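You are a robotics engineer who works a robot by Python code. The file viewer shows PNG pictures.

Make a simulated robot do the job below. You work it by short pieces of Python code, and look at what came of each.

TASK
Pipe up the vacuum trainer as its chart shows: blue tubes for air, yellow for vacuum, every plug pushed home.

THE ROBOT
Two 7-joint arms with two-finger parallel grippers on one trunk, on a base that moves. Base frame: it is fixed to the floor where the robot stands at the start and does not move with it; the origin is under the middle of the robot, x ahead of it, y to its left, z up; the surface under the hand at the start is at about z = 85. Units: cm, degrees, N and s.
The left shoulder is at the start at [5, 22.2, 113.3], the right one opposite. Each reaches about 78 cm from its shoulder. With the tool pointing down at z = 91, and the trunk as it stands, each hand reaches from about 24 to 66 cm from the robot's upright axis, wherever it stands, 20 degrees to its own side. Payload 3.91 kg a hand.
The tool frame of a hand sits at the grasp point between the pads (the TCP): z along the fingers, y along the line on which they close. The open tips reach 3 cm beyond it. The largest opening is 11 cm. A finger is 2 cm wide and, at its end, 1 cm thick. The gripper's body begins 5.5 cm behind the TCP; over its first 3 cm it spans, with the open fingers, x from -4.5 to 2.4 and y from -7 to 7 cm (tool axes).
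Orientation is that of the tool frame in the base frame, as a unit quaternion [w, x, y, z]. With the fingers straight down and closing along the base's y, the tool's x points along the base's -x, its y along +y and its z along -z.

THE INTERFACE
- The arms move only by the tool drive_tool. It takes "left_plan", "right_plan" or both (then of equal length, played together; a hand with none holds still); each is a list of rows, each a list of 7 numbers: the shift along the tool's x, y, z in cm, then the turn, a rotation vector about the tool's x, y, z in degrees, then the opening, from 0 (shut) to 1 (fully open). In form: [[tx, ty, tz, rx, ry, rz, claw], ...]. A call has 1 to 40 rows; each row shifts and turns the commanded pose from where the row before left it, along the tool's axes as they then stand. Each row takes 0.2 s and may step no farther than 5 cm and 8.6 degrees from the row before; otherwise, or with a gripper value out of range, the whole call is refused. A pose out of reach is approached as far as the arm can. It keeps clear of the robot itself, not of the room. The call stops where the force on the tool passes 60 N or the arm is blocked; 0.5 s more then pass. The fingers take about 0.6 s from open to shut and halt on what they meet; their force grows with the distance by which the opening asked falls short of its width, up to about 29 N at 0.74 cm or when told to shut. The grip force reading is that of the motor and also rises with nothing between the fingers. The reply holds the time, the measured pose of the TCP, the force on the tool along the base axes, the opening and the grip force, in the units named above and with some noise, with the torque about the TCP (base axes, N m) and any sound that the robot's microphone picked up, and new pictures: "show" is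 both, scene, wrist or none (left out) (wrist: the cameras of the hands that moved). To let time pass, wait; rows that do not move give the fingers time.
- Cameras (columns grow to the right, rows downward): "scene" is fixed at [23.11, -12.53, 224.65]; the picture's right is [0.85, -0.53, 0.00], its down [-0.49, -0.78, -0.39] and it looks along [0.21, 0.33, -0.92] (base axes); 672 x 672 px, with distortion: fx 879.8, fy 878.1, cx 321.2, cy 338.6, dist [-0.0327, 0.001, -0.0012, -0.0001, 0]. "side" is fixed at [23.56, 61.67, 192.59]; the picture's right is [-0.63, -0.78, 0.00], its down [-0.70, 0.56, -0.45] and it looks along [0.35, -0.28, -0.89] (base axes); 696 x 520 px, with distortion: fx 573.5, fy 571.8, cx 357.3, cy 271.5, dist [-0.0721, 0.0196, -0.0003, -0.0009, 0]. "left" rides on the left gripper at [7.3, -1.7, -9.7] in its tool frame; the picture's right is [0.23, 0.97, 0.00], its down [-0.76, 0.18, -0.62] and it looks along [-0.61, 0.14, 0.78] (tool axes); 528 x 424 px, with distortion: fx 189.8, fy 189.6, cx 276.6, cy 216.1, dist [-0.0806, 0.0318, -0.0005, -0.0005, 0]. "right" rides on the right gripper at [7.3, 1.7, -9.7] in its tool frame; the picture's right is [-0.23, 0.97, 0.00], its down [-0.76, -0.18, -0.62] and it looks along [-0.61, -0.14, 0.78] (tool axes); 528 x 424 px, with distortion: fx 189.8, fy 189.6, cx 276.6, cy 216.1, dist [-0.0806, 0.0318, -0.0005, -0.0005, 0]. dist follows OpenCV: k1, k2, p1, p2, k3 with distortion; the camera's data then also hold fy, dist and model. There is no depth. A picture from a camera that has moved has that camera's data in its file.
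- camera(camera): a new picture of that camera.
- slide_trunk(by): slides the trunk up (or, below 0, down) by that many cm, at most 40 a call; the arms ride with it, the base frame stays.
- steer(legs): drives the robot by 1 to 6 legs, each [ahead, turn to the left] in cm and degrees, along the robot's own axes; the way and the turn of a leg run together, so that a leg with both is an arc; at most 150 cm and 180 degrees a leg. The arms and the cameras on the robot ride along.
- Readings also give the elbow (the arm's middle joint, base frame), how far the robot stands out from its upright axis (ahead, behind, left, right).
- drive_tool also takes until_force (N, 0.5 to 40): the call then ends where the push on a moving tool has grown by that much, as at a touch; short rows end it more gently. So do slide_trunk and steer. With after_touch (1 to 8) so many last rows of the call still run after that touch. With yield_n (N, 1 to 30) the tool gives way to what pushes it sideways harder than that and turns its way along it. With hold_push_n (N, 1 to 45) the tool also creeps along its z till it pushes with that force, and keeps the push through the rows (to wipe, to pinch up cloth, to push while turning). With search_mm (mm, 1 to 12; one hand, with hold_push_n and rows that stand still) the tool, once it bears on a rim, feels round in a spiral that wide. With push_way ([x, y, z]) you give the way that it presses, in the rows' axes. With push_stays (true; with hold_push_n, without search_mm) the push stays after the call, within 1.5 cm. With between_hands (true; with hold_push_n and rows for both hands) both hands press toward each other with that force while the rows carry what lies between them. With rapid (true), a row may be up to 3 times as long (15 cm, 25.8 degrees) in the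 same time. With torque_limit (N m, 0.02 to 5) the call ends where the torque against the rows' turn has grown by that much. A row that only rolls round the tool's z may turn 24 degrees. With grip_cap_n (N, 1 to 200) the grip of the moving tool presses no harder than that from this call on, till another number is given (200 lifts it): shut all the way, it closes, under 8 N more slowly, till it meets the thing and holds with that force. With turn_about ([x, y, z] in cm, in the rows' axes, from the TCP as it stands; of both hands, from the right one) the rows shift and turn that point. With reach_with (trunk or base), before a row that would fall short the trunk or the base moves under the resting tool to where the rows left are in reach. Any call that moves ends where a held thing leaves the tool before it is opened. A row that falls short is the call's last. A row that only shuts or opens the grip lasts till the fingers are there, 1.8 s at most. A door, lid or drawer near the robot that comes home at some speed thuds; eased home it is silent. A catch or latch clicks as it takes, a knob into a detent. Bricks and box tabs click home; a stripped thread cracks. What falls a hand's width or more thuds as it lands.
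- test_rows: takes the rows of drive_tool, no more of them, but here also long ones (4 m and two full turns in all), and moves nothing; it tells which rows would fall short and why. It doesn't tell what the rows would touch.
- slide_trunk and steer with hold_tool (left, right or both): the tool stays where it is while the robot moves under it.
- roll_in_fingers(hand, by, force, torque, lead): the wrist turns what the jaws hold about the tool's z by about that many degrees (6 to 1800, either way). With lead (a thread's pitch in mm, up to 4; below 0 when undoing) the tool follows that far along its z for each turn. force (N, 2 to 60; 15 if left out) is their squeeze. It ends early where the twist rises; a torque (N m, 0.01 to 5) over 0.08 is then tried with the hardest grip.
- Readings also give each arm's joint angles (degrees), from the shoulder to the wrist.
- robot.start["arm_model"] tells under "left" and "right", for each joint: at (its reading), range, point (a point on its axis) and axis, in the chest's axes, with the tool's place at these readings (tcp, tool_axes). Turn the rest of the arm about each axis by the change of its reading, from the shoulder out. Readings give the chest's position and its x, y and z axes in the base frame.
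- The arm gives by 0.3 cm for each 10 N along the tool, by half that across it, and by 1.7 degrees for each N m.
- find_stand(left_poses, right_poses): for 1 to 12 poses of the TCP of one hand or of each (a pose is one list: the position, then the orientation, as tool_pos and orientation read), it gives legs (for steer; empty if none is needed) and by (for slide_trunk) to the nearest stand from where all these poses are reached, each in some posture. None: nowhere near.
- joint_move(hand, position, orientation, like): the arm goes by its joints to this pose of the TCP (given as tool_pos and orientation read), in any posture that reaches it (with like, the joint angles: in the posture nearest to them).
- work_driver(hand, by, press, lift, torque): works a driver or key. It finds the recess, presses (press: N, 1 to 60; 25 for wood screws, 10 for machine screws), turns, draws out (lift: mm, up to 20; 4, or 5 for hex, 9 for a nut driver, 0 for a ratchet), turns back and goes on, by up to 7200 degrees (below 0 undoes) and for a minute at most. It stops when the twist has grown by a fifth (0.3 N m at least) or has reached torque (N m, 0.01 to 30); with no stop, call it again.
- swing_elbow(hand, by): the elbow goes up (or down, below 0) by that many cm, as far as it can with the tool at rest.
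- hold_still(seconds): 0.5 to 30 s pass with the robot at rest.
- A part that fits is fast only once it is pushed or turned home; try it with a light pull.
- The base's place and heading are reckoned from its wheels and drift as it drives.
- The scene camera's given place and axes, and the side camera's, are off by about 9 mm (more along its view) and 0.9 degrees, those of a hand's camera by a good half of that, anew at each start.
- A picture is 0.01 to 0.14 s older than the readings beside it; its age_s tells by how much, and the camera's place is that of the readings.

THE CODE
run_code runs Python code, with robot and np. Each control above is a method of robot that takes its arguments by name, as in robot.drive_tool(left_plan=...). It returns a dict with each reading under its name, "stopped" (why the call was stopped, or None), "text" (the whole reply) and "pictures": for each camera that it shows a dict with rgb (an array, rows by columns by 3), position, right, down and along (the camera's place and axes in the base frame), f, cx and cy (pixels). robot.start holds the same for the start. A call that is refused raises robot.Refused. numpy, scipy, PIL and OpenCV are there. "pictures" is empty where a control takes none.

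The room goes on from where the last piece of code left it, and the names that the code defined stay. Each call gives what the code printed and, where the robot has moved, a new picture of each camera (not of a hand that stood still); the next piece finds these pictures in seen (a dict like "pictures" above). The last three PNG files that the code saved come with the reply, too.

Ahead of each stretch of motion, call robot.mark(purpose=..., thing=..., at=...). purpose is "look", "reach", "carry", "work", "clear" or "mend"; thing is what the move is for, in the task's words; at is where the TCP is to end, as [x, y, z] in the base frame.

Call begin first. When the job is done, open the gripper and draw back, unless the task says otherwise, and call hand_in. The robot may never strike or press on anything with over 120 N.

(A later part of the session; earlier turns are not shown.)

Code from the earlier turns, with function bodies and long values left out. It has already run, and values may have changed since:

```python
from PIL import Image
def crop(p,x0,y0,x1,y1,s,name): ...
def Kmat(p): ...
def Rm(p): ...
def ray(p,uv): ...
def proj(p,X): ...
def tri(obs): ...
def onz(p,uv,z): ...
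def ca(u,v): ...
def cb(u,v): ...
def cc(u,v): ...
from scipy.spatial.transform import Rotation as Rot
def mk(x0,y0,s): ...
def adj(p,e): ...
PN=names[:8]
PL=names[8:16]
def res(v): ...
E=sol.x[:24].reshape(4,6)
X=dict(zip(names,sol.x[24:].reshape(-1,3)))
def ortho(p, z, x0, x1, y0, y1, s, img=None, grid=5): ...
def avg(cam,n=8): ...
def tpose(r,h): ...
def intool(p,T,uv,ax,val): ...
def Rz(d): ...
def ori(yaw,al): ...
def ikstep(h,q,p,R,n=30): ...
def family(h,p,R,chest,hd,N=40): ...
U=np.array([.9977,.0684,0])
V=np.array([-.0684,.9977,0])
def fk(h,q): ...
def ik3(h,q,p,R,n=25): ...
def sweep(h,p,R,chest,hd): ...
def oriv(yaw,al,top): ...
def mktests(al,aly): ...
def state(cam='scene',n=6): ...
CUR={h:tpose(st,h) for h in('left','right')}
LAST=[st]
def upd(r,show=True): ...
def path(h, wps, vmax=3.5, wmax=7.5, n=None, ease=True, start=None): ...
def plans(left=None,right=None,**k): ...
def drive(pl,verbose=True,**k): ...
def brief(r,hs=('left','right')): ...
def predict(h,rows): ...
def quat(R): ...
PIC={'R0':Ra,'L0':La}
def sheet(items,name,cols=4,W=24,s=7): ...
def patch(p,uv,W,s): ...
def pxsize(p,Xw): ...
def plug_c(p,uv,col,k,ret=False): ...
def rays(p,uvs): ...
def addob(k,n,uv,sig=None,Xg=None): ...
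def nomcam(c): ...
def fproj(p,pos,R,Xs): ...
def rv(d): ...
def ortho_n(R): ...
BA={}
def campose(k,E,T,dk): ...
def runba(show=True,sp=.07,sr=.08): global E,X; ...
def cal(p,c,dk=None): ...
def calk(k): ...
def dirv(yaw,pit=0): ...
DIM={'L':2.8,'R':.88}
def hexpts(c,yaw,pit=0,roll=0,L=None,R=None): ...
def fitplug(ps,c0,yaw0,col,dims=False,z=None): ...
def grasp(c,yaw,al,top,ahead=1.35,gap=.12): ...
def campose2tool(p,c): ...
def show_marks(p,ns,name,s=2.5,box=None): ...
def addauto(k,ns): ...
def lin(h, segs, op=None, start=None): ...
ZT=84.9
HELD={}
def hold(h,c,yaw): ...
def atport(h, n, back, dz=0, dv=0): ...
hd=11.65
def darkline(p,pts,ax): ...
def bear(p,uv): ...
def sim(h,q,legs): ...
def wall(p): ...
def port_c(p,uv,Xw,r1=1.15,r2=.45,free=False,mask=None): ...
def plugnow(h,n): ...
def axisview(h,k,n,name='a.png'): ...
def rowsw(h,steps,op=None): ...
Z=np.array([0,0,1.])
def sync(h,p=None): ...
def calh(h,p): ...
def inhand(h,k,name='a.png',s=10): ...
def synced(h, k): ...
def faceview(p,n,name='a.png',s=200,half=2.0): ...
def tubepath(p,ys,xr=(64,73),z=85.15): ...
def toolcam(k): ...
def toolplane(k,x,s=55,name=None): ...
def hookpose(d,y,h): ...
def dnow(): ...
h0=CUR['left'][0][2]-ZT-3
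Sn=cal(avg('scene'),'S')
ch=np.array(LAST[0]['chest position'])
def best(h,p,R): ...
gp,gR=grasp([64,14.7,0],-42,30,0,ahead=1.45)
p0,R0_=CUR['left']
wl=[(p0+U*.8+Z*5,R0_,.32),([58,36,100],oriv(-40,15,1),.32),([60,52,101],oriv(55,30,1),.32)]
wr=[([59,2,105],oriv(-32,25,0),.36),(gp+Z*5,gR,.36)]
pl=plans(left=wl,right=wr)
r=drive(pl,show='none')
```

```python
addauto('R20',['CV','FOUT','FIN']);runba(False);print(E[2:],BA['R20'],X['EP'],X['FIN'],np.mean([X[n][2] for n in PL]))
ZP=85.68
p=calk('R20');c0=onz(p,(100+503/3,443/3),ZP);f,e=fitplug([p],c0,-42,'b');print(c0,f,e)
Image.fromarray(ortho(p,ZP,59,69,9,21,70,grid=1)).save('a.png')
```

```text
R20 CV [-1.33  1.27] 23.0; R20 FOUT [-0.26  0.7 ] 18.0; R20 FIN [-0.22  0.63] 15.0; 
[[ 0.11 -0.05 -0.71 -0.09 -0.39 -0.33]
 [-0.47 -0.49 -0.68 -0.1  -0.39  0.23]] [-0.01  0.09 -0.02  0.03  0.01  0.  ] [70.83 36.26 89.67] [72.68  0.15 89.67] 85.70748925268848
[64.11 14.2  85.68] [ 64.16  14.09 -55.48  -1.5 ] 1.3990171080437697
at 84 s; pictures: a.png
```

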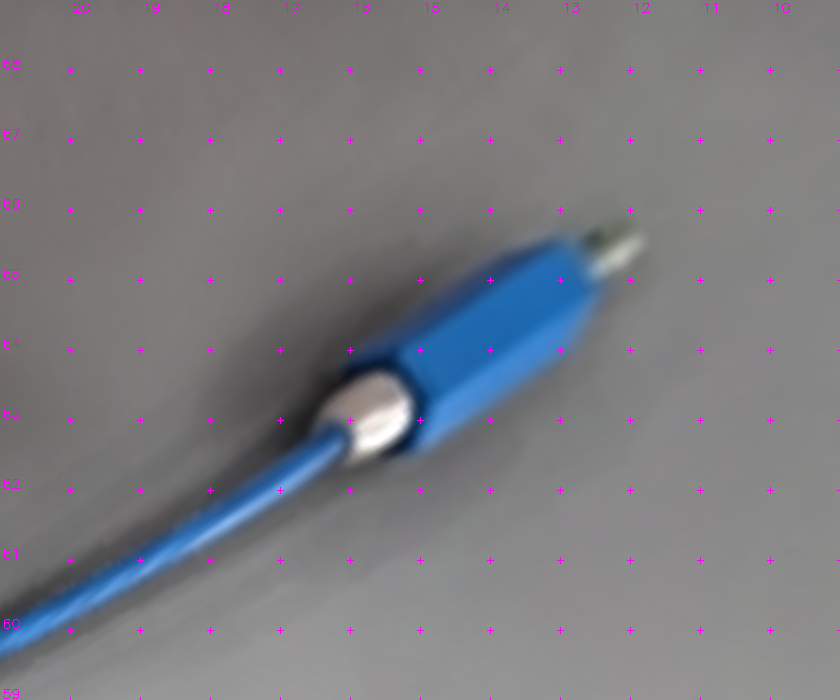

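```python
cR=np.array([64.0,14.3,ZP]);yR=-55.5
gp,gR=grasp(cR,yR,30,0,ahead=1.45,gap=.13)
rows=path('right',[(gp+Z*2,gR,.33),(gp+Z*.4,gR,.33)],vmax=.7,wmax=4,ease=False)+lin('right',[(gp,3)],op=.33,start=(gp+Z*.4,gR))
r=drive({'right_plan':rows},until_force=3,show='none');synced('right','R21');print(gp,CUR['right'][0])
hold('right',cR,yR);inhand('right','R21');print('side',(cR-CUR['right'][0])@dirv(yR+90))
```

```text
t 86.7 stopped: None chest [14.55, 15.61, 120.41] ["right joints allow a turn about the tool's z of"] [[230.0, -140.0]]
  right [63.03, 15.79, 88.07] F [0.4, 0.3, 2.0] M [0.07, -0.07, 0.01] open 3.7 0.4 q [83.3, 9.8, -111.9, 81.1, -111.9, 90.4, -35.6] elb [53.58, -2.42, 116.04] wall 78.8
[63.18 15.49 88.13] [63.09 15.79 88.14]
held [-0.28  0.    3.  ] [-0.86  0.    0.5 ] 30.128281009053957
side -0.09313998981779432
at 87 s; pictures: scene, right, side, a.png
```

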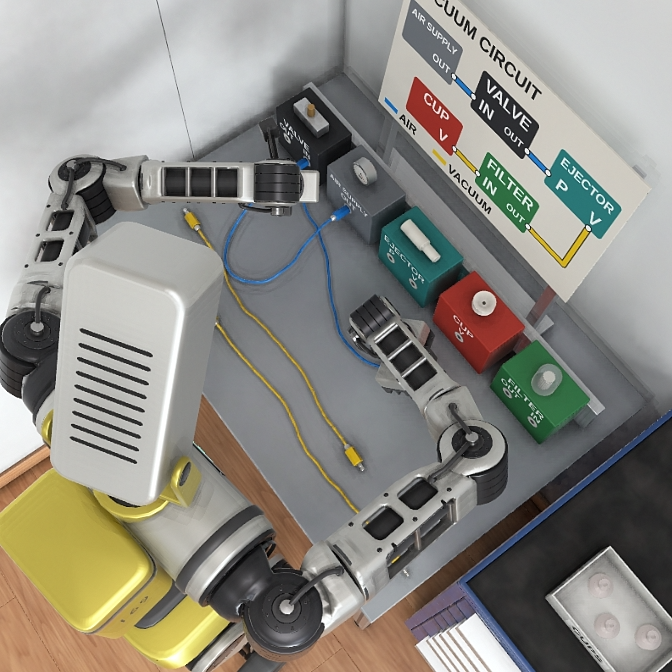

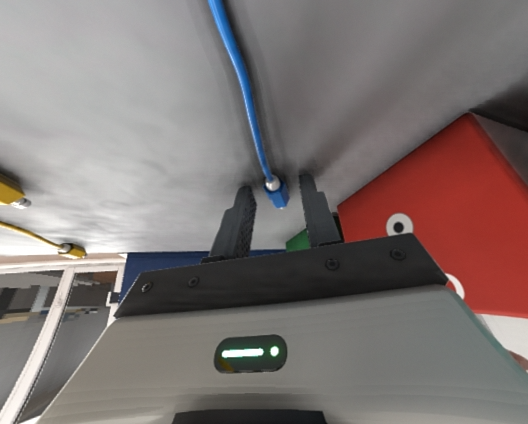

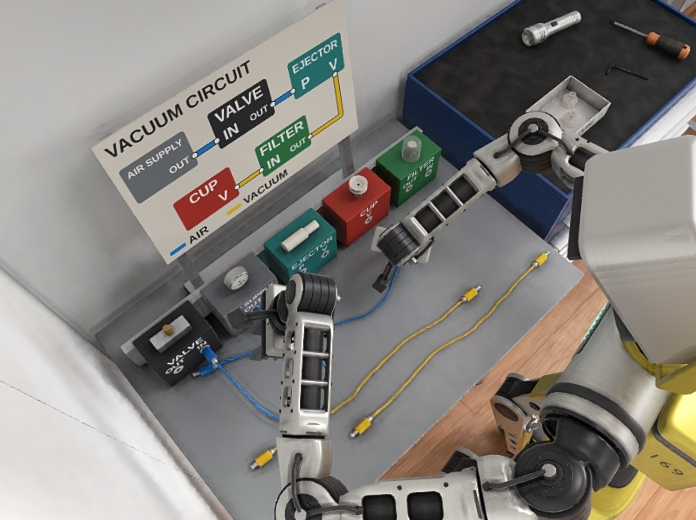

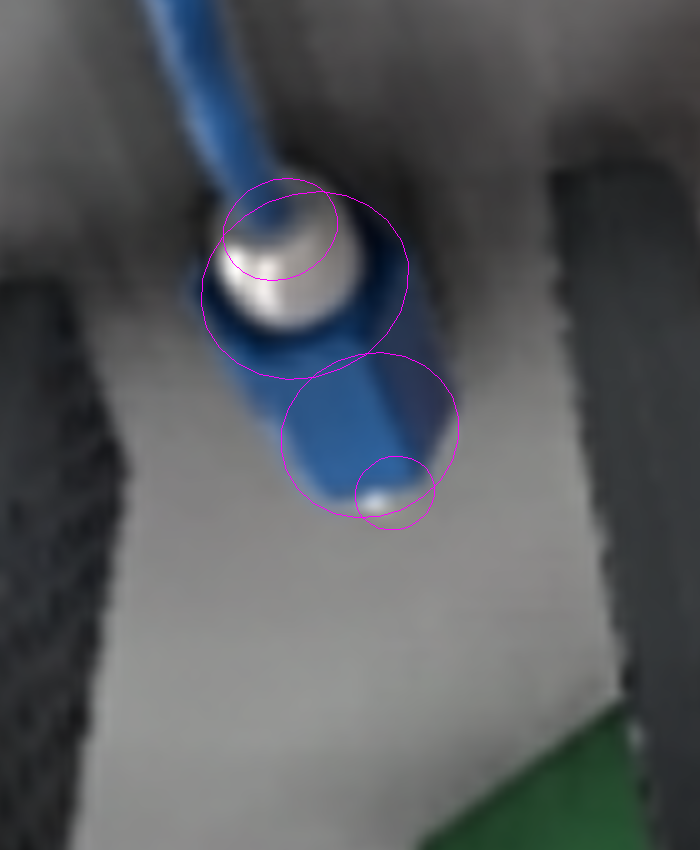

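```python
ZT=84.98
r=drive({'right_plan':rowsw('right',[np.r_[Z*.1+dirv(yR)*.15-dirv(yR+90)*.12,.25],[0,0,0,0],[0,0,0,0]])},show='none');synced('right','R22');print(CUR['right'][0])
hold('right',cR-dirv(yR)*.1,yR);inhand('right','R22');
```

```text
t 87.6 stopped: None chest [14.55, 15.59, 120.4] ['left_mean force', 'right_mean force', "right joints allow a turn about the tool's z of"] [[-0.1, -0.12, 0.25], [0.09, -0.18, 0.15], [230.0, -140.0]]
  right [63.0, 15.58, 88.06] F [-0.5, -0.4, 0.2] M [0.01, -0.02, -0.02] open 1.57 28.6 q [83.4, 10.2, -112.0, 81.6, -112.0, 90.4, -35.4] elb [53.54, -2.65, 116.48] wall 79.0
[63.01 15.53 88.1 ]
held [-0.06  0.    2.83] [-0.87  0.    0.5 ] 30.10689150458851
at 88 s; pictures: scene, right, side, a.png
```

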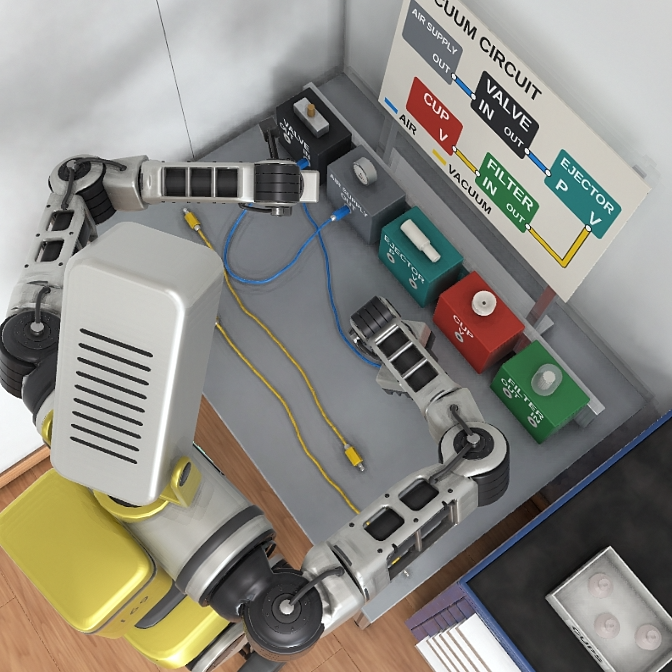

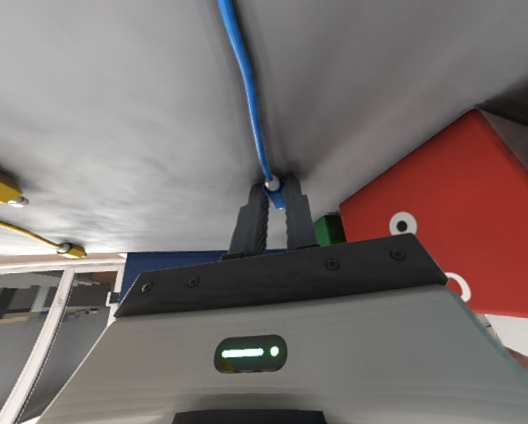

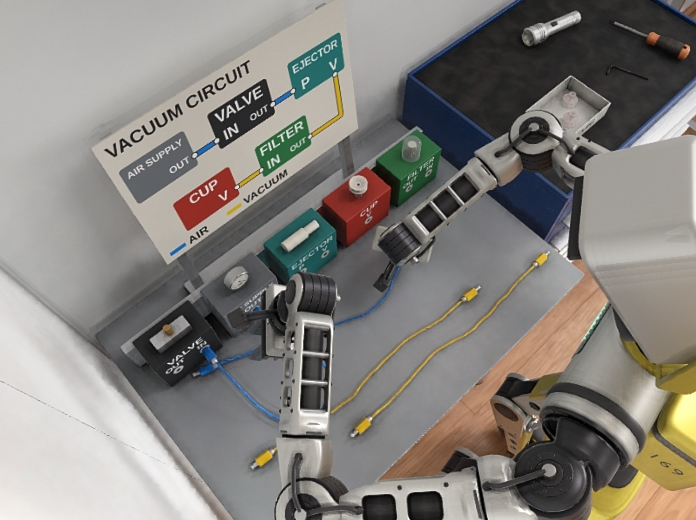

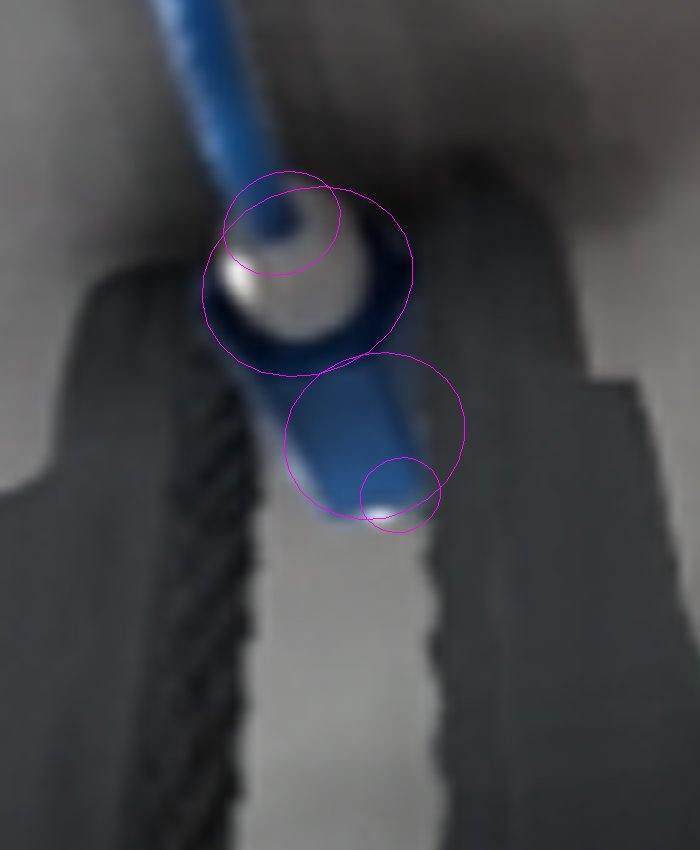

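```python
p0,R0_=CUR['right']
wr=[(p0+[-1,-2,3.5],R0_,0),([57,3,93.5],oriv(-62,30,0),0),([53,-6.5,94.5],oriv(-65,30,0),0)]
sim('right',LAST[0]['right_joint angles'],[('to',wr)])
pl=plans(right=wr,vmax=1.6);t=robot.test_rows(**pl)['text'];print(len(pl['right_plan']),t)
if 'every row' in t:
    robot.mark(purpose='work',thing='second blue tube, drawn clear of the blocks',at=wr[-1][0])
    r=drive(pl,show='none');synced('right','R23');synced('left','L23')
    Sn=cal(avg('scene'),'S');Dn=cal(avg('side'),'D');Image.fromarray(np.vstack([ortho(Sn,85.6,45,75,8,76,18),ortho(Dn,85.6,45,75,8,76,18)])).save('a.png')
```

```text
to [  96.   56. -119.  131. -117.   97.  -25.] [ 46. -25. 121.] min wall,z,margin [ 79.7 117.   12.6]
20 every row is in reach
t 92.0 stopped: None chest [14.55, 15.59, 120.4] ["right joints allow a turn about the tool's z of"] [[200.0, -150.0]]
  right [52.91, -6.55, 94.65] F [0.3, -0.5, 0.4] M [0.03, -0.01, -0.01] open 1.57 28.9 q [94.8, 56.5, -117.5, 131.6, -116.9, 98.0, -25.2] elb [46.06, -24.8, 121.01] wall 100.8
at 92 s; pictures: scene, right, side, a.png
```

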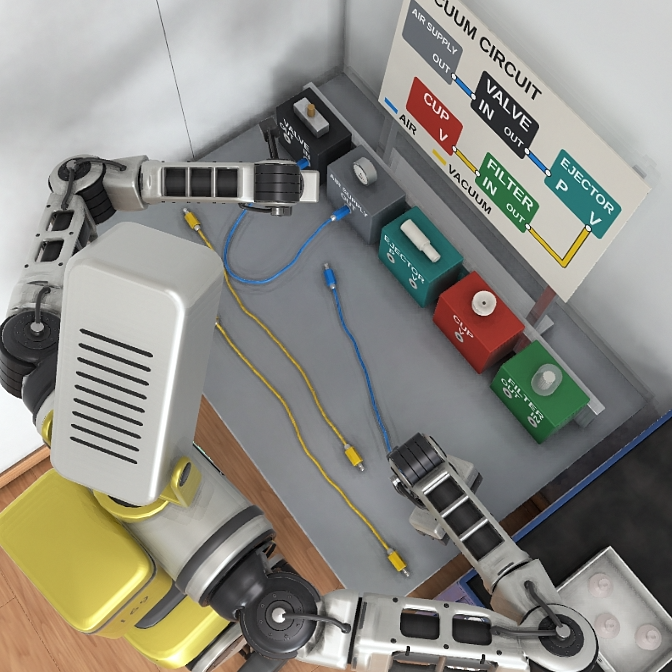

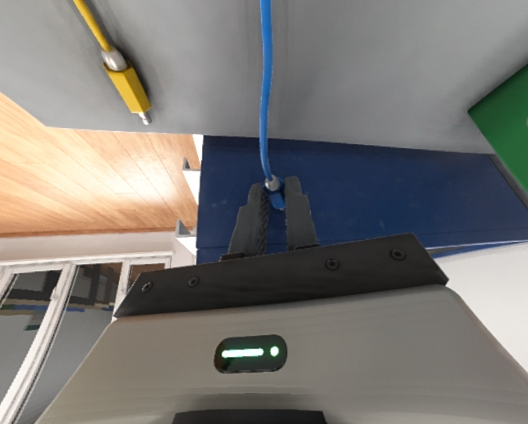

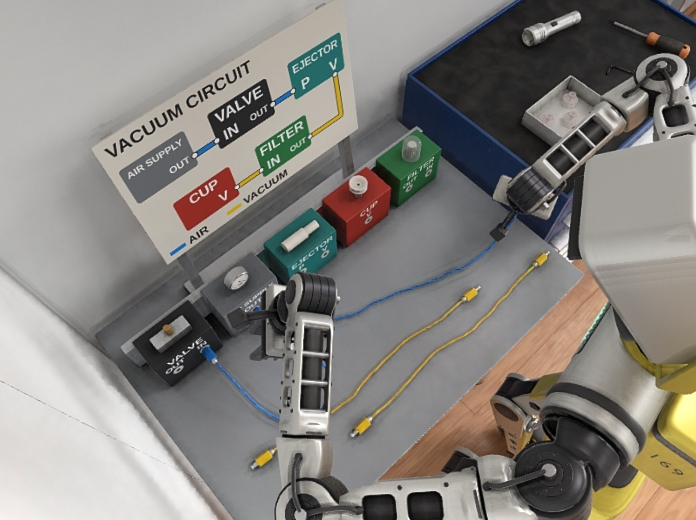

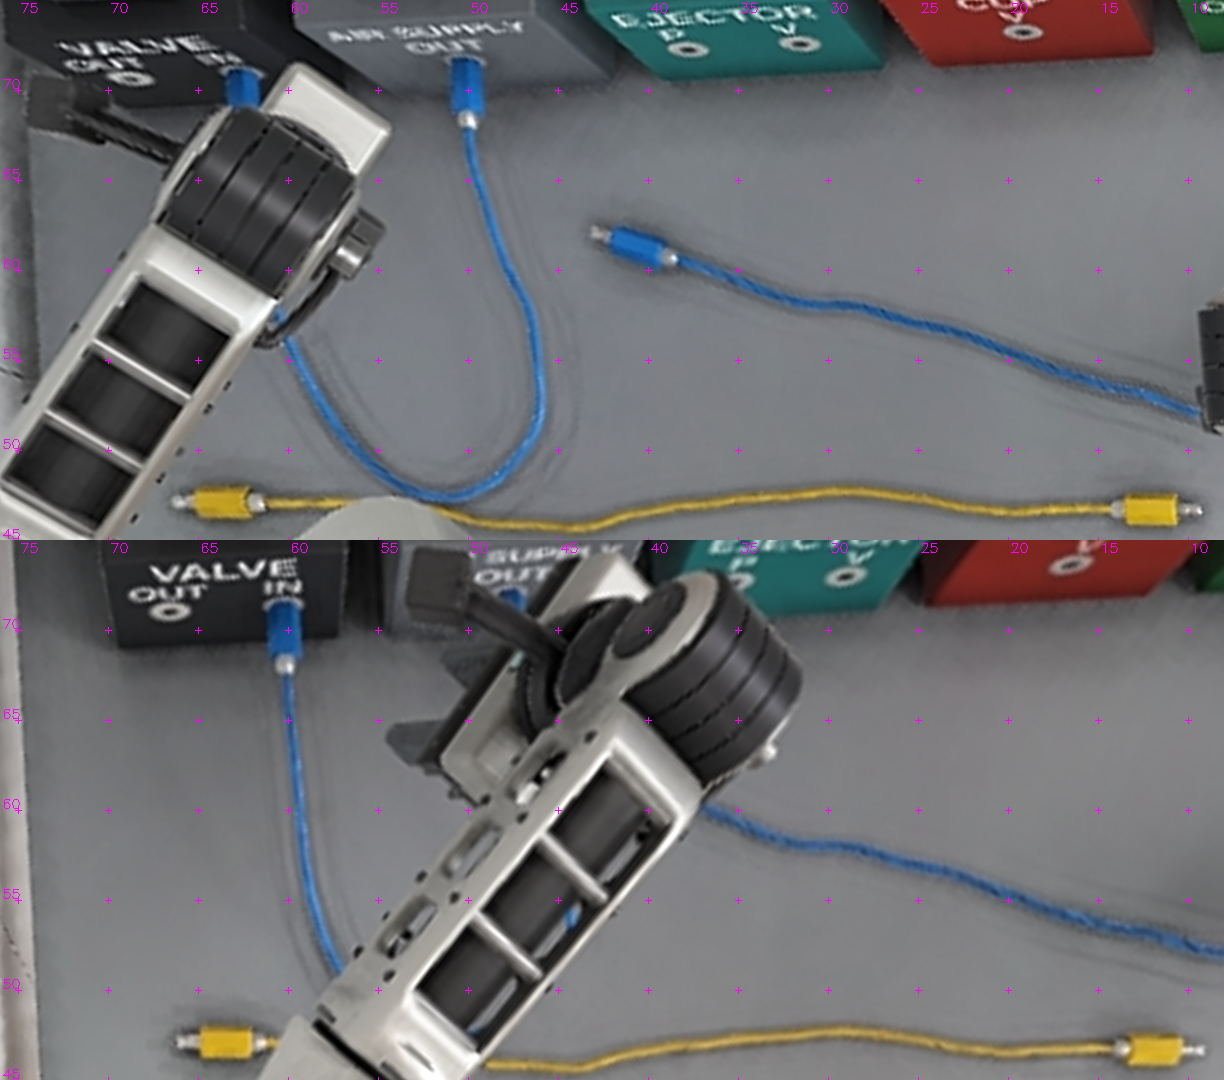

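```python
f,e=fitplug([Sn],np.array([61.3,40.6,ZP]),71,'b');print(f,e)
cL=np.r_[f[:2],ZP];yL=71.
gp,gR=grasp(cL,yL,30,1,ahead=1.4,gap=.09)
wl=[([60.6,42,98.5],oriv(67,30,1),.32),(gp+Z*4,gR,.32)]
sim('left',LAST[0]['left_joint angles'],[('to',wl)])
pl=plans(left=wl,vmax=2.5);t=robot.test_rows(**pl)['text'];print(len(pl['left_plan']),t)
robot.mark(purpose='reach',thing='second blue tube, left plug',at=gp.tolist())
r=drive(pl,show='none');synced('left','L24');p=cal(PIC['L24'],'L')
f,e=fitplug([p],cL,71,'b',True);print(f,e);show_marks(p,PN+[cL],'a.png',3,(100,0,528,290));
```

```text
[61.26 40.5  71.45  0.01] 0.23651101815336875
    to [  61.   20.  -73.   88. -144.  110.  116.] [ 38.  51. 107.] min wall,z,margin [ 14.4 107.    0.8]
10 every row is in reach
t 94.5 stopped: None chest [14.61, 15.6, 120.1] ["left joints allow a turn about the tool's z of"] [[310.0, -60.0]]
  left [60.94, 39.19, 92.25] F [0.9, 1.0, -0.5] M [0.03, -0.01, 0.01] open 3.59 0.1 q [75.6, 21.0, -92.2, 87.1, -127.2, 100.4, 126.5] elb [40.23, 52.55, 113.08] wall 23.1
[61.31 40.65 72.3   2.79  0.76  0.14] 0.33452730411548753
at 94 s; pictures: scene, left, side, a.png
```

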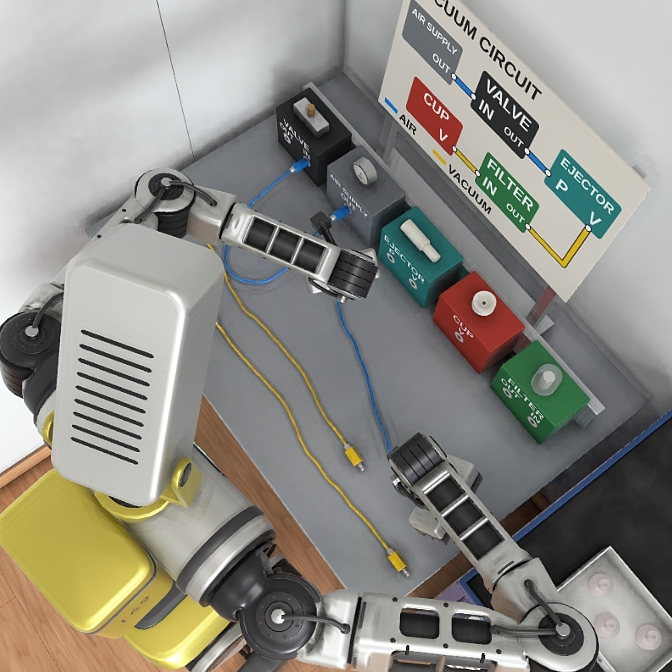

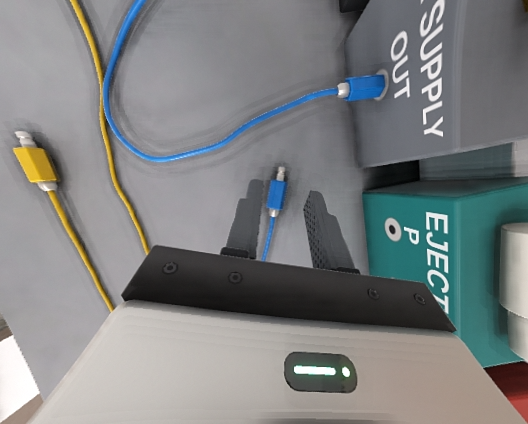

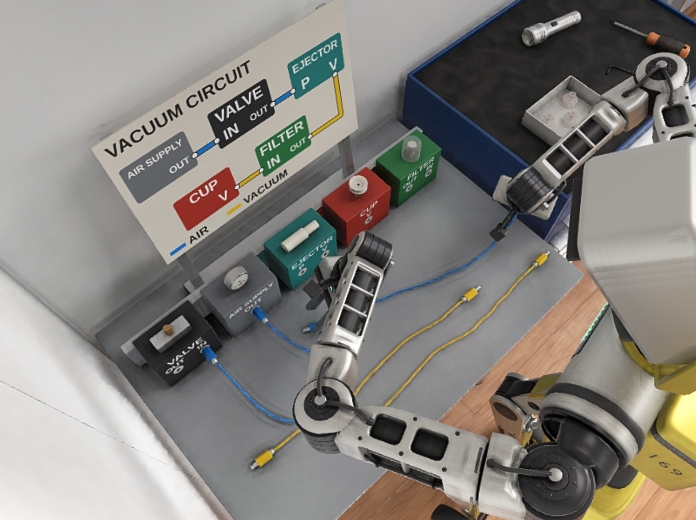

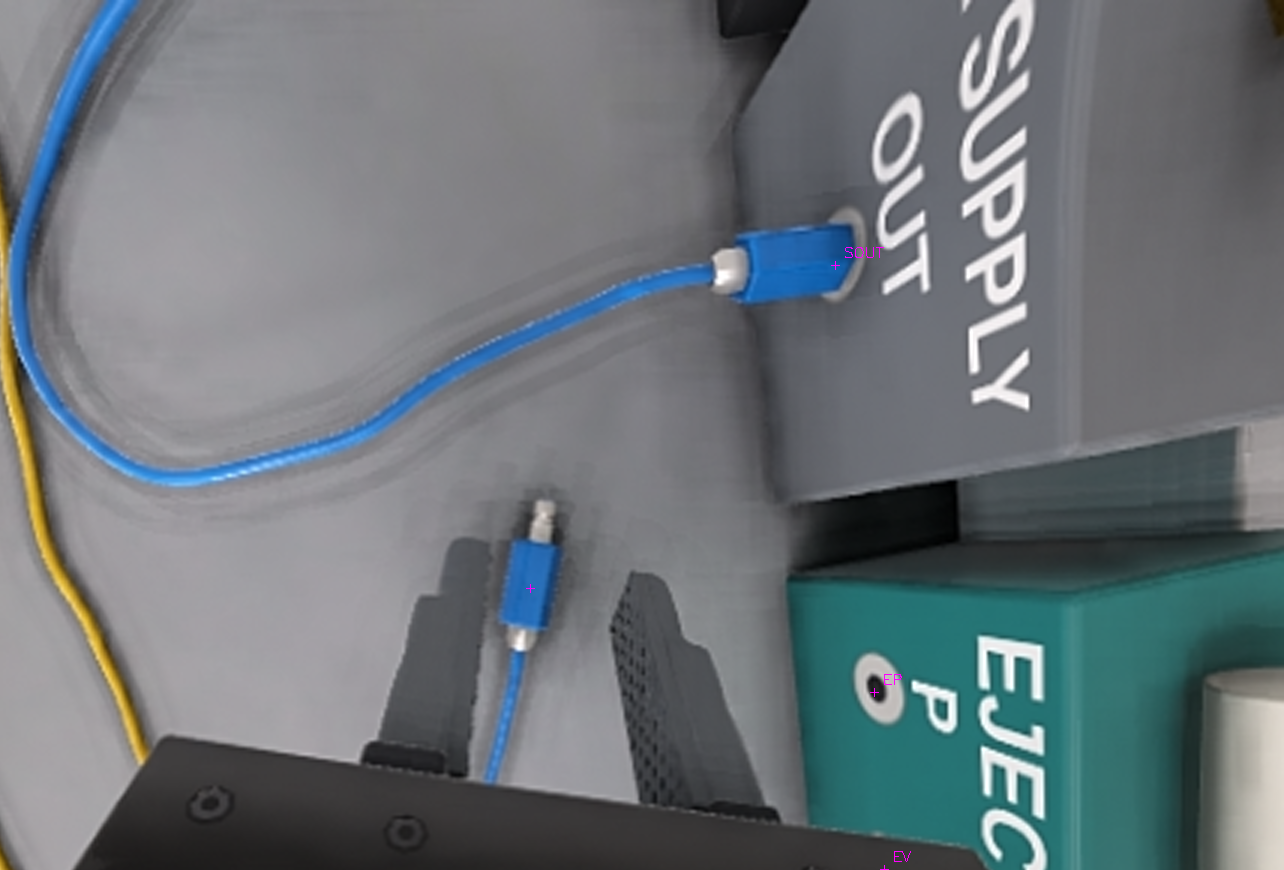

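```python
cL=np.r_[f[:2],ZP];yL=72.
gp,gR=grasp(cL,yL,30,1,ahead=1.4,gap=.09)
rows=path('left',[(gp+Z*.4,gR,.3)],vmax=.7,wmax=4,ease=False)+lin('left',[(gp,3)],op=.3,start=(gp+Z*.4,gR))
r=drive({'left_plan':rows},until_force=3,show='none');synced('left','L25');print(gp,CUR['left'][0]);z1=CUR['left'][0][2]
f,e=fitplug([cal(PIC['L25'],'L')],cL,yL,'b',True);print(f,e);cL=np.r_[f[:2],ZP]
side=(cL-CUR['left'][0])@dirv(yL+90);print('side',side,'ahead',(cL-CUR['left'][0])@dirv(yL))
if not r['stopped'] and abs(side)<.5:
    r=drive({'left_plan':rowsw('left',[np.r_[dirv(yL+90)*side,.2],[0,0,0,0],[0,0,0,0]])},show='none');synced('left','L26');print(CUR['left'][0])
    CUR['left'][0][2]=(CUR['left'][0][2]+z1)/2
    hold('left',cL,yL);inhand('left','L26')
```

```text
t 96.8 stopped: None chest [14.61, 15.61, 120.1] ["left joints allow a turn about the tool's z of"] [[310.0, -60.0]]
  left [60.86, 39.4, 88.07] F [0.4, 0.4, 0.2] M [-0.03, -0.02, -0.02] open 3.37 0.1 q [71.8, 20.1, -94.1, 83.7, -129.9, 96.3, 127.2] elb [39.83, 51.76, 111.01] wall 23.9
[60.88 39.32 88.17] [60.84 39.35 88.1 ]
[61.32 40.56 71.5   2.78  0.76  0.16] 0.41842792287150976
side -0.08216366852195035 ahead 1.3049552104925755
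t 97.8 stopped: None chest [14.61, 15.61, 120.1] ['left_mean force', 'right_mean force', "left joints allow a turn about the tool's z of"] [[0.01, -0.17, 0.02], [0.32, 0.18, -0.38], [310.0, -60.0]]
  left [60.9, 39.37, 88.12] F [0.4, 0.5, 0.6] M [0.01, -0.03, 0.02] open 1.58 29.2 q [71.8, 19.8, -94.1, 83.5, -129.9, 96.4, 127.3] elb [40.09, 52.11, 111.19] wall 23.5
[60.84 39.37 88.11]
held [-0.09  0.    2.74] [0.87 0.   0.5 ] 29.865094972425087
at 98 s; pictures: scene, left, side, a.png
```

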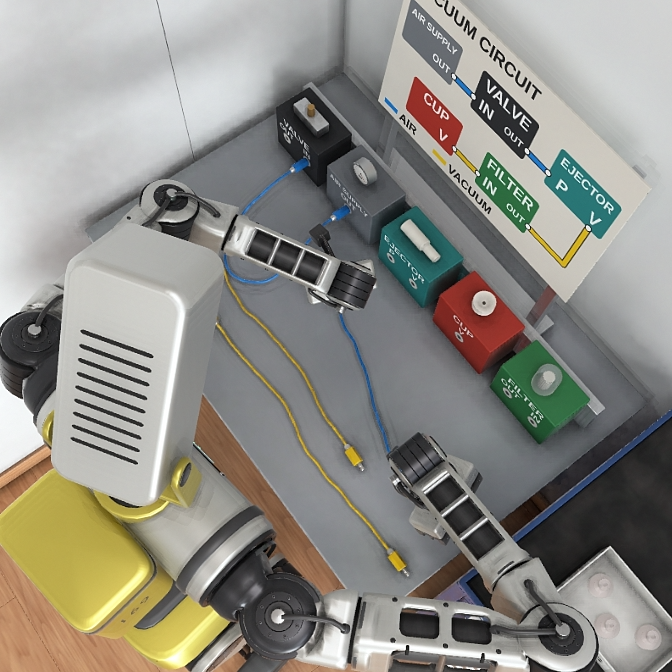

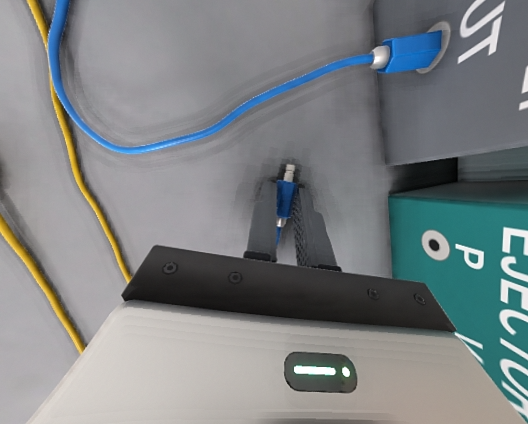

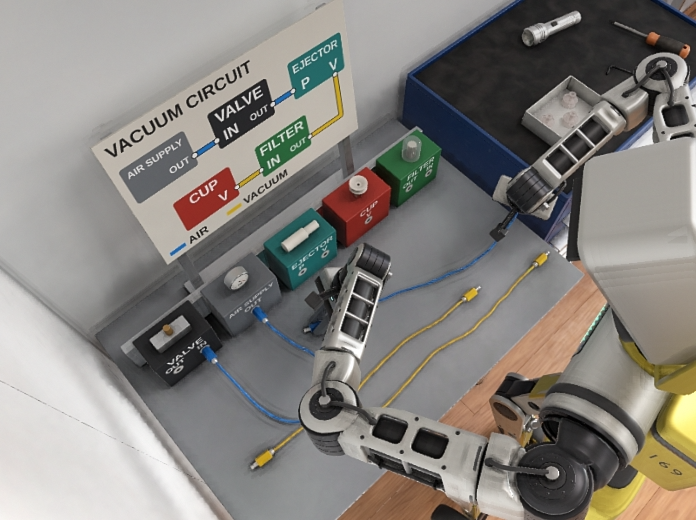

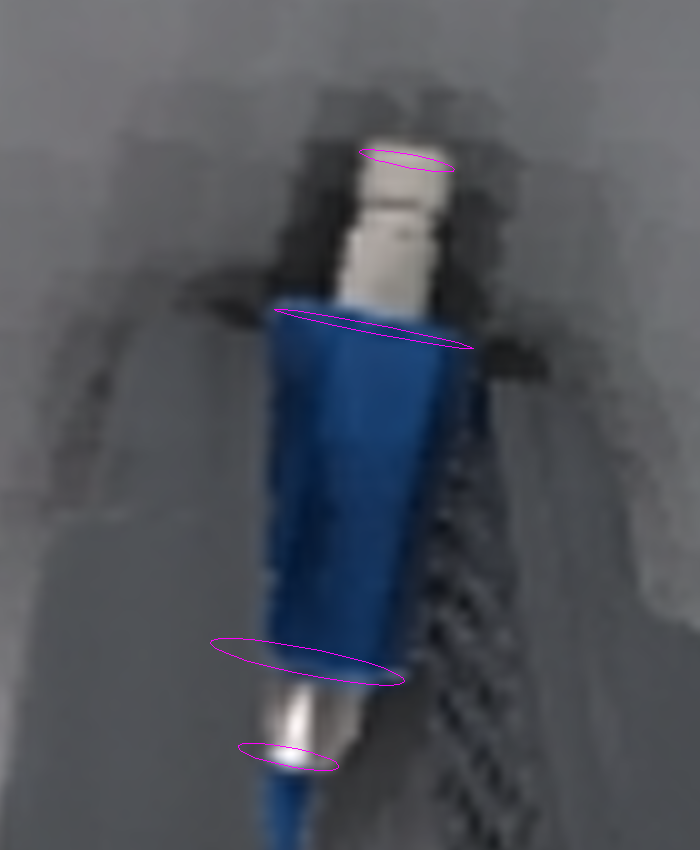

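```python
NOSE=2.75;DIM['L']=2.8
pL0,RL0=CUR['left'];pR0,RR0=CUR['right']
wl=[(pL0+[-.3,-.3,6],oriv(68,30,1),0),([60,44,98],oriv(52,30,1),0),([61,52,98],oriv(35,30,1),0)]
wr=[([54,0,97],oriv(-58,30,0),0),([56,9,99],oriv(-45,30,0),0),([58.5,19,98.5],oriv(-28,30,0),0)]
sim('left',LAST[0]['left_joint angles'],[('a',wl)]);sim('right',LAST[0]['right_joint angles'],[('a',wr),('b',[(*atport('right','EP',3.3),0)])])
pl=plans(left=wl,right=wr,vmax=2.5);t=robot.test_rows(**pl)['text'];print(len(pl['left_plan']),t)
def gaps(pl):
    ps={}
    for h in ('left','right'):
        p,R=CUR[h];o=[]
        for w in pl[h+'_plan']: p=p+R@w[:3];R=R@Rot.from_rotvec(np.radians(w[3:6])).as_matrix();o.append(p+R@HELD[h][0])
        ps[h]=np.array(o)
    return np.linalg.norm(ps['left']-ps['right'],axis=1).round(1)
print(gaps(pl))
if 'every row' in t and gaps(pl).max()<50:
    robot.mark(purpose='carry',thing='second blue tube to VALVE OUT and EJECTOR P',at=atport('left','VOUT',3.3)[0].tolist())
    r=drive(pl,show='none')
    r=robot.swing_elbow(hand='left',by=-11);upd(r,False);brief(r,['left']);sync('left');sync('right')
    wl=[([63,62,96],oriv(12,30,1),0),(*atport('left','VOUT',4.8,.2),0)]
    sim('left',r['left_joint angles'],[('b',wl)])
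```

```text
a [  83.   51.  -92.  103. -126.   78.   81.] [ 30.  64. 118.] min wall,z,margin [ 11.2 111.6  13.4]
    a [  97.   13. -107.  104. -110.   93.  -48.] [ 54.  -4. 123.] min wall,z,margin [ 80.4 121.3  12.4]
    b [  85.  -13. -109.   57. -115.   69.  -91.] [ 50.   9. 117.] min wall,z,margin [ 67.5 117.1  10.5]
14 every row is in reach
[48.6 46.9 44.6 42.3 40.2 39.  38.3 37.7 37.  36.2 35.6 35.  34.7 34.5]
t 101.1 stopped: None chest [14.57, 15.63, 120.45] ["left joints allow a turn about the tool's z of", "right joints allow a turn about the tool's z of"] [[270.0, -120.0], [230.0, -120.0]]
  left [61.05, 51.97, 97.93] F [-0.4, 0.2, -0.2] M [0.01, 0.02, 0.01] open 1.58 29.2 q [82.1, 51.2, -91.3, 103.5, -126.6, 77.5, 81.3] elb [30.43, 63.94, 117.64] wall 11.2
  right [58.5, 19.31, 98.6] F [0.3, -0.4, 0.2] M [-0.02, -0.04, 0.01] open 1.57 28.8 q [96.5, 12.7, -107.1, 104.1, -110.6, 93.0, -47.6] elb [53.69, -3.84, 123.39] wall 80.2
t 102.6 stopped: None chest [14.58, 15.63, 120.4] [] []
  left [61.03, 51.99, 97.9] F [0.6, 0.1, -0.6] M [-0.01, 0.0, -0.02] open 1.58 28.6 q [51.1, 43.6, -49.8, 103.5, -142.9, 94.0, 65.2] elb [29.19, 60.95, 107.07] wall 14.1
    b [  48.   54.  -46.   76. -116.   62.    4.] [ 25.  64. 109.] min wall,z,margin [ 10.5 107.5  22.6]
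at 103 s; pictures: scene, right, left, side
```

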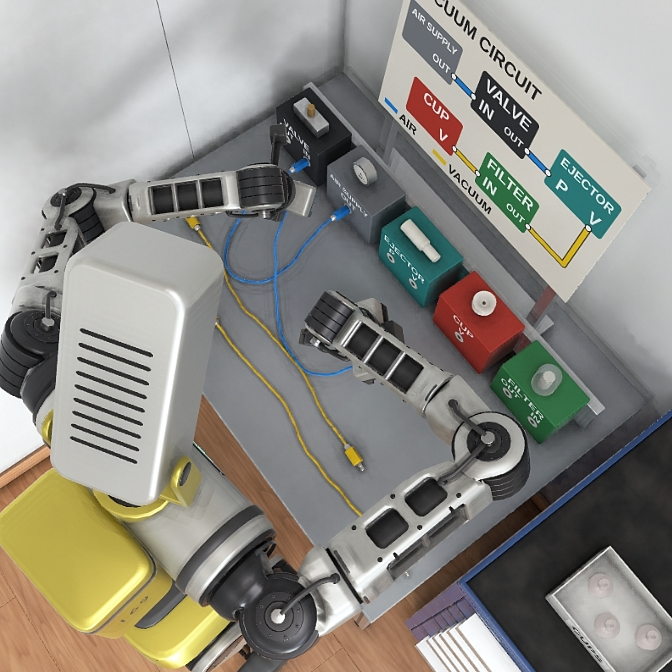

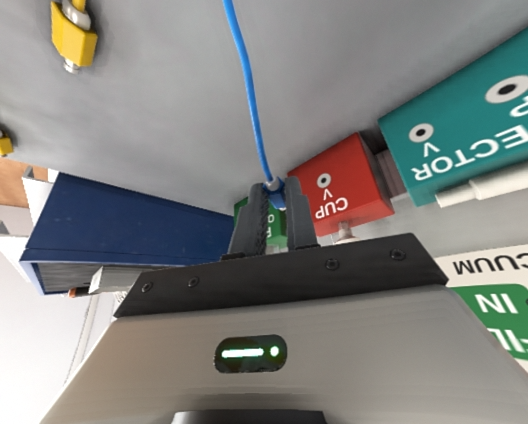

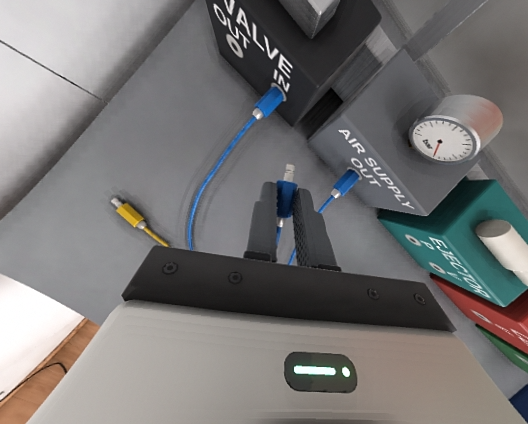

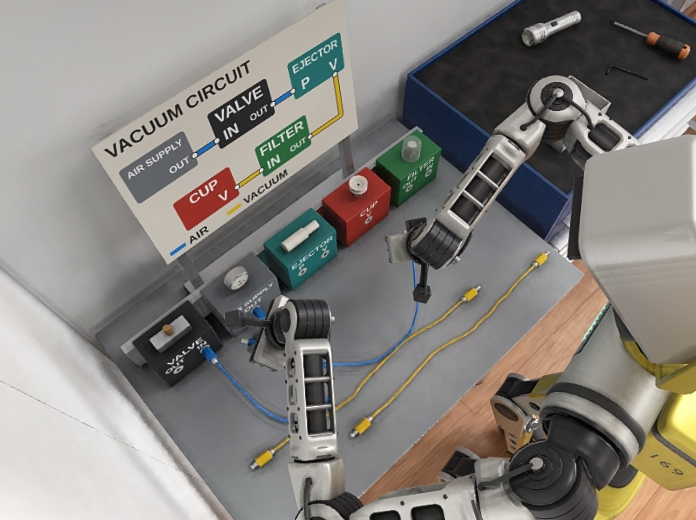

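```python
synced('right','R27');addauto('R27',['CV','EV']);runba(False);print(E[2],X['EP'],BA['R27'])
aL=atport('left','VOUT',5.2,.2);aR=atport('right','EP',6,.2)
pl=plans(left=[([62.5,62,96],oriv(12,30,1),0),(*aL,0)],right=[([62,30,96.5],oriv(-8,30,0),0),(*aR,0)],vmax=2.2)
for h,a,b in (('left',aL,atport('left','VOUT',NOSE+.7)),('right',aR,atport('right','EP',NOSE+1.5))):
    pl[h+'_plan']+=path(h,[(*b,0)],n=4,start=a,ease=False)+[[0,0,0,0,0,0,0]]
t=robot.test_rows(**pl)['text'];print(len(pl['left_plan']),t)
if 'every row' in t:
    r=drive(pl,show='none');synced('left','L28');synced('right','R28');plugnow('left','VOUT');plugnow('right','EP')
    Image.fromarray(np.hstack([axisview('left','L28','VOUT',None)[:,150:750],axisview('right','R28','EP',None)[:,150:750]])).save('a.png')
```

```text
R27 CV [-0.1  -0.14] 18.2; R27 EV [-0.21 -0.5 ] 21.7; 
[ 0.11 -0.05 -0.71 -0.08 -0.4  -0.31] [70.82 36.26 89.66] [ 0.02  0.    0.02  0.01 -0.01 -0.01]
17 every row is in reach
t 106.2 stopped: None chest [14.7, 15.59, 120.46] ["left joints allow a turn about the tool's z of", "right joints allow a turn about the tool's z of"] [[180.0, -200.0], [280.0, -80.0]]
  left [64.54, 66.09, 92.2] F [0.5, -1.0, -0.1] M [-0.03, -0.03, 0.02] open 1.58 28.9 q [50.0, 50.9, -46.3, 71.5, -117.1, 62.0, 2.6] elb [26.71, 63.64, 108.8] wall 11.3
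  right [65.06, 35.94, 91.95] F [-0.3, -0.4, -0.9] M [-0.02, -0.03, 0.02] open 1.57 29.3 q [85.5, -12.0, -110.2, 59.9, -116.2, 69.0, -88.2] elb [50.55, 8.76, 117.3] wall 67.4
  VOUT nose: depth -0.69 left -0.03 up 0.12 | yaw 0.2 pitch -0.1
  EP nose: depth -1.49 left -0.16 up -0.16 | yaw -0.3 pitch 0.1
at 106 s; pictures: scene, right, left, side, a.png
```

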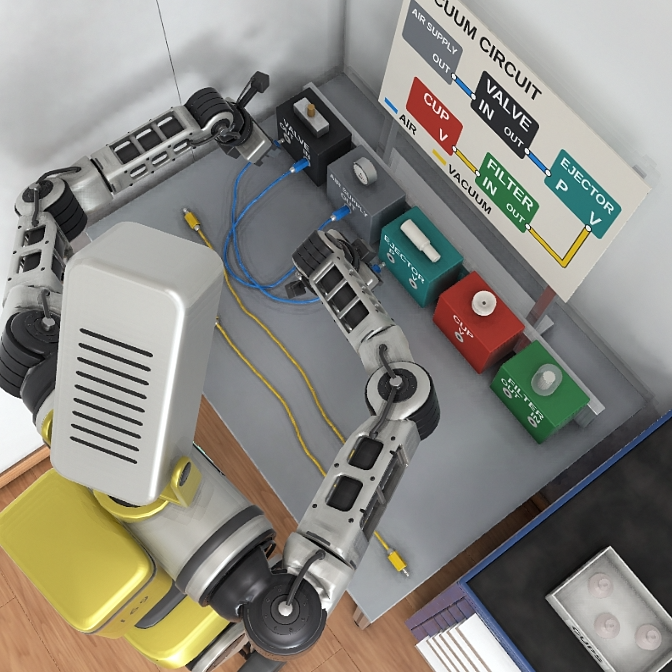

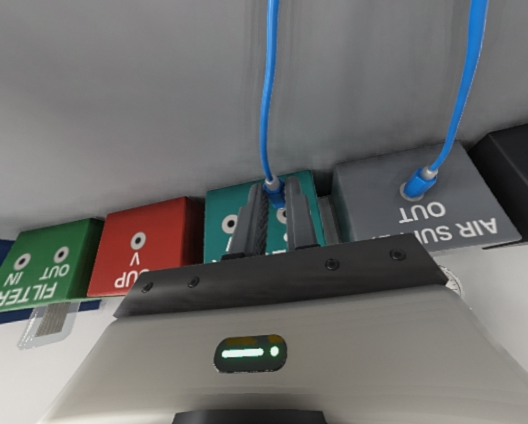

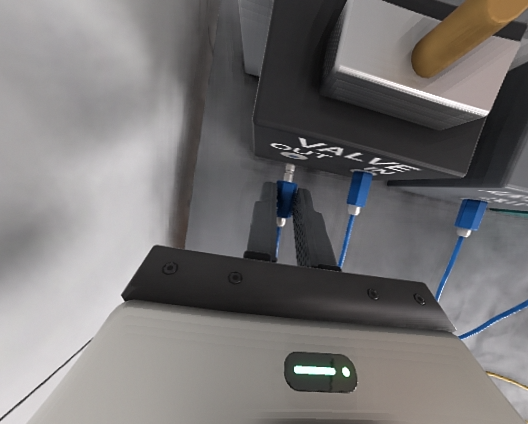

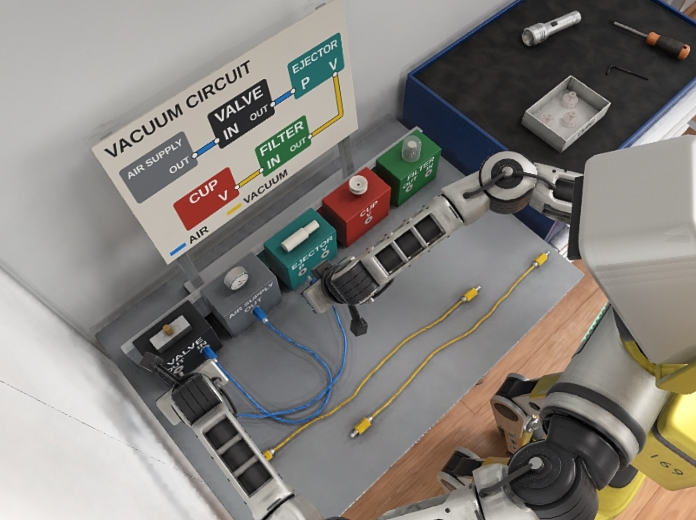

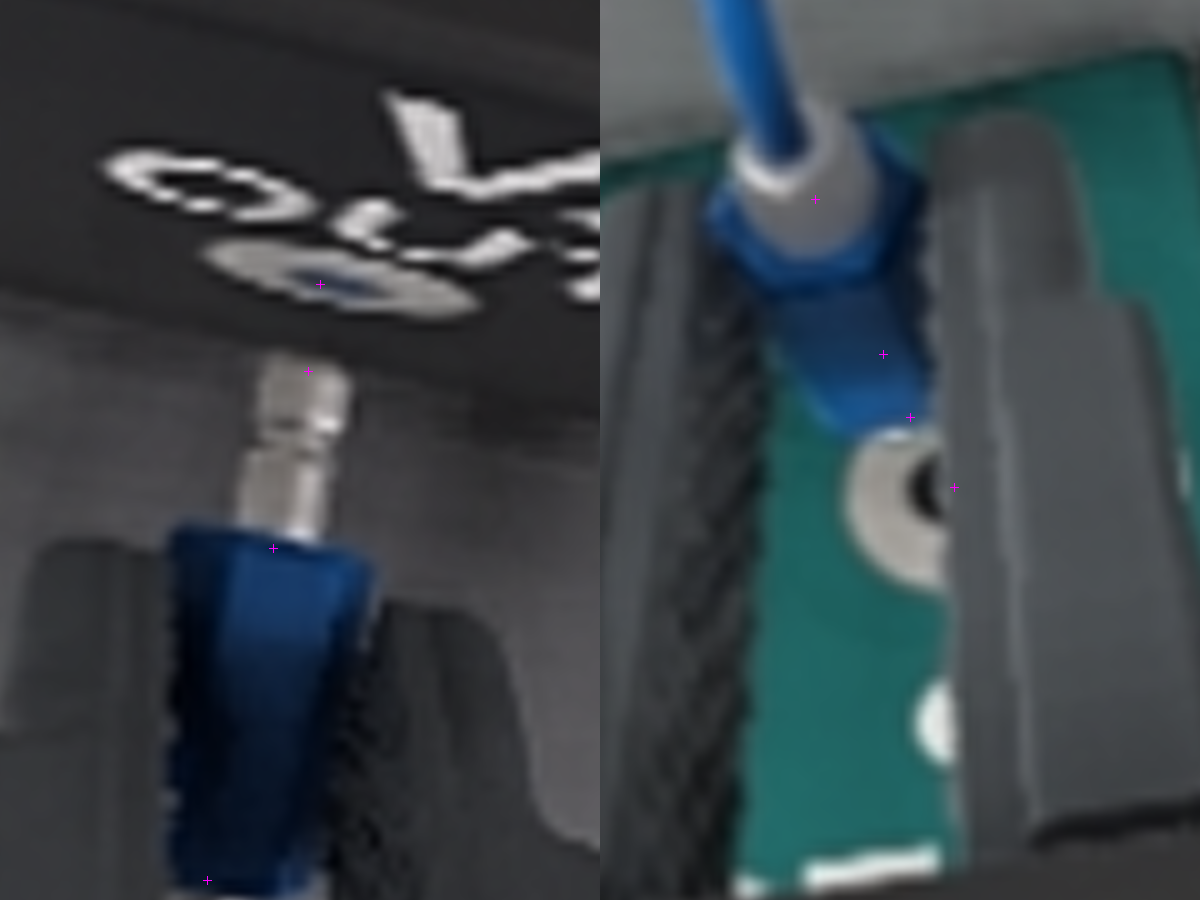

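```python
def insert(h,n,dl,du,gap):
    robot.mark(purpose='work',thing='%s tube plug in %s'%('blue' if n in('VOUT','EP') else 'yellow',{'VOUT':'VALVE OUT','EP':'EJECTOR P','EV':'EJECTOR V','CV':'CUP V','FOUT':'FILTER OUT','FIN':'FILTER IN'}[n]),at=atport(h,n,1.3)[0].tolist())
    k=max(1,int(round((gap-.45)/.35)));first=[(U*max(gap-.45,.05)+V*dl+Z*du)/k]*k
    r=drive({h+'_plan':rowsw(h,first+[U*.15]*12)},until_force=6,show='none');sync(h);e=plugnow(h,n)
    if e[0]>.5:
        r=drive({h+'_plan':rowsw(h,[U*.12]*12)},until_force=24,show='none');sync(h);e=plugnow(h,n)
    return r,e
r,e=insert('left','VOUT',-.13,-.1,.69)
```

```text
t 108.2 stopped: stopped in row 8 (left hand): the force on the tool changed by as much as was asked; the commanded pose now lies on the row's line, as far along as the tool got chest [14.68, 15.57, 120.46] ["left joints allow a turn about the tool's z of", 'stopped in row 8 (left hand)'] [[170.0, -200.0], "the force on the tool changed by as much as was asked; the commanded pose now lies on the row's line, as far along as the tool got"]
  left [65.43, 66.07, 92.22] F [-1.4, -0.3, 1.8] M [0.01, -0.05, 0.0] open 1.58 28.8 q [51.2, 49.2, -46.6, 68.8, -117.1, 61.9, 0.9] elb [27.42, 62.73, 108.77] wall 12.2
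  VOUT nose: depth 0.14 left -0.11 up 0.03 | yaw -0.3 pitch -0.1
at 108 s; pictures: scene, left, side
```

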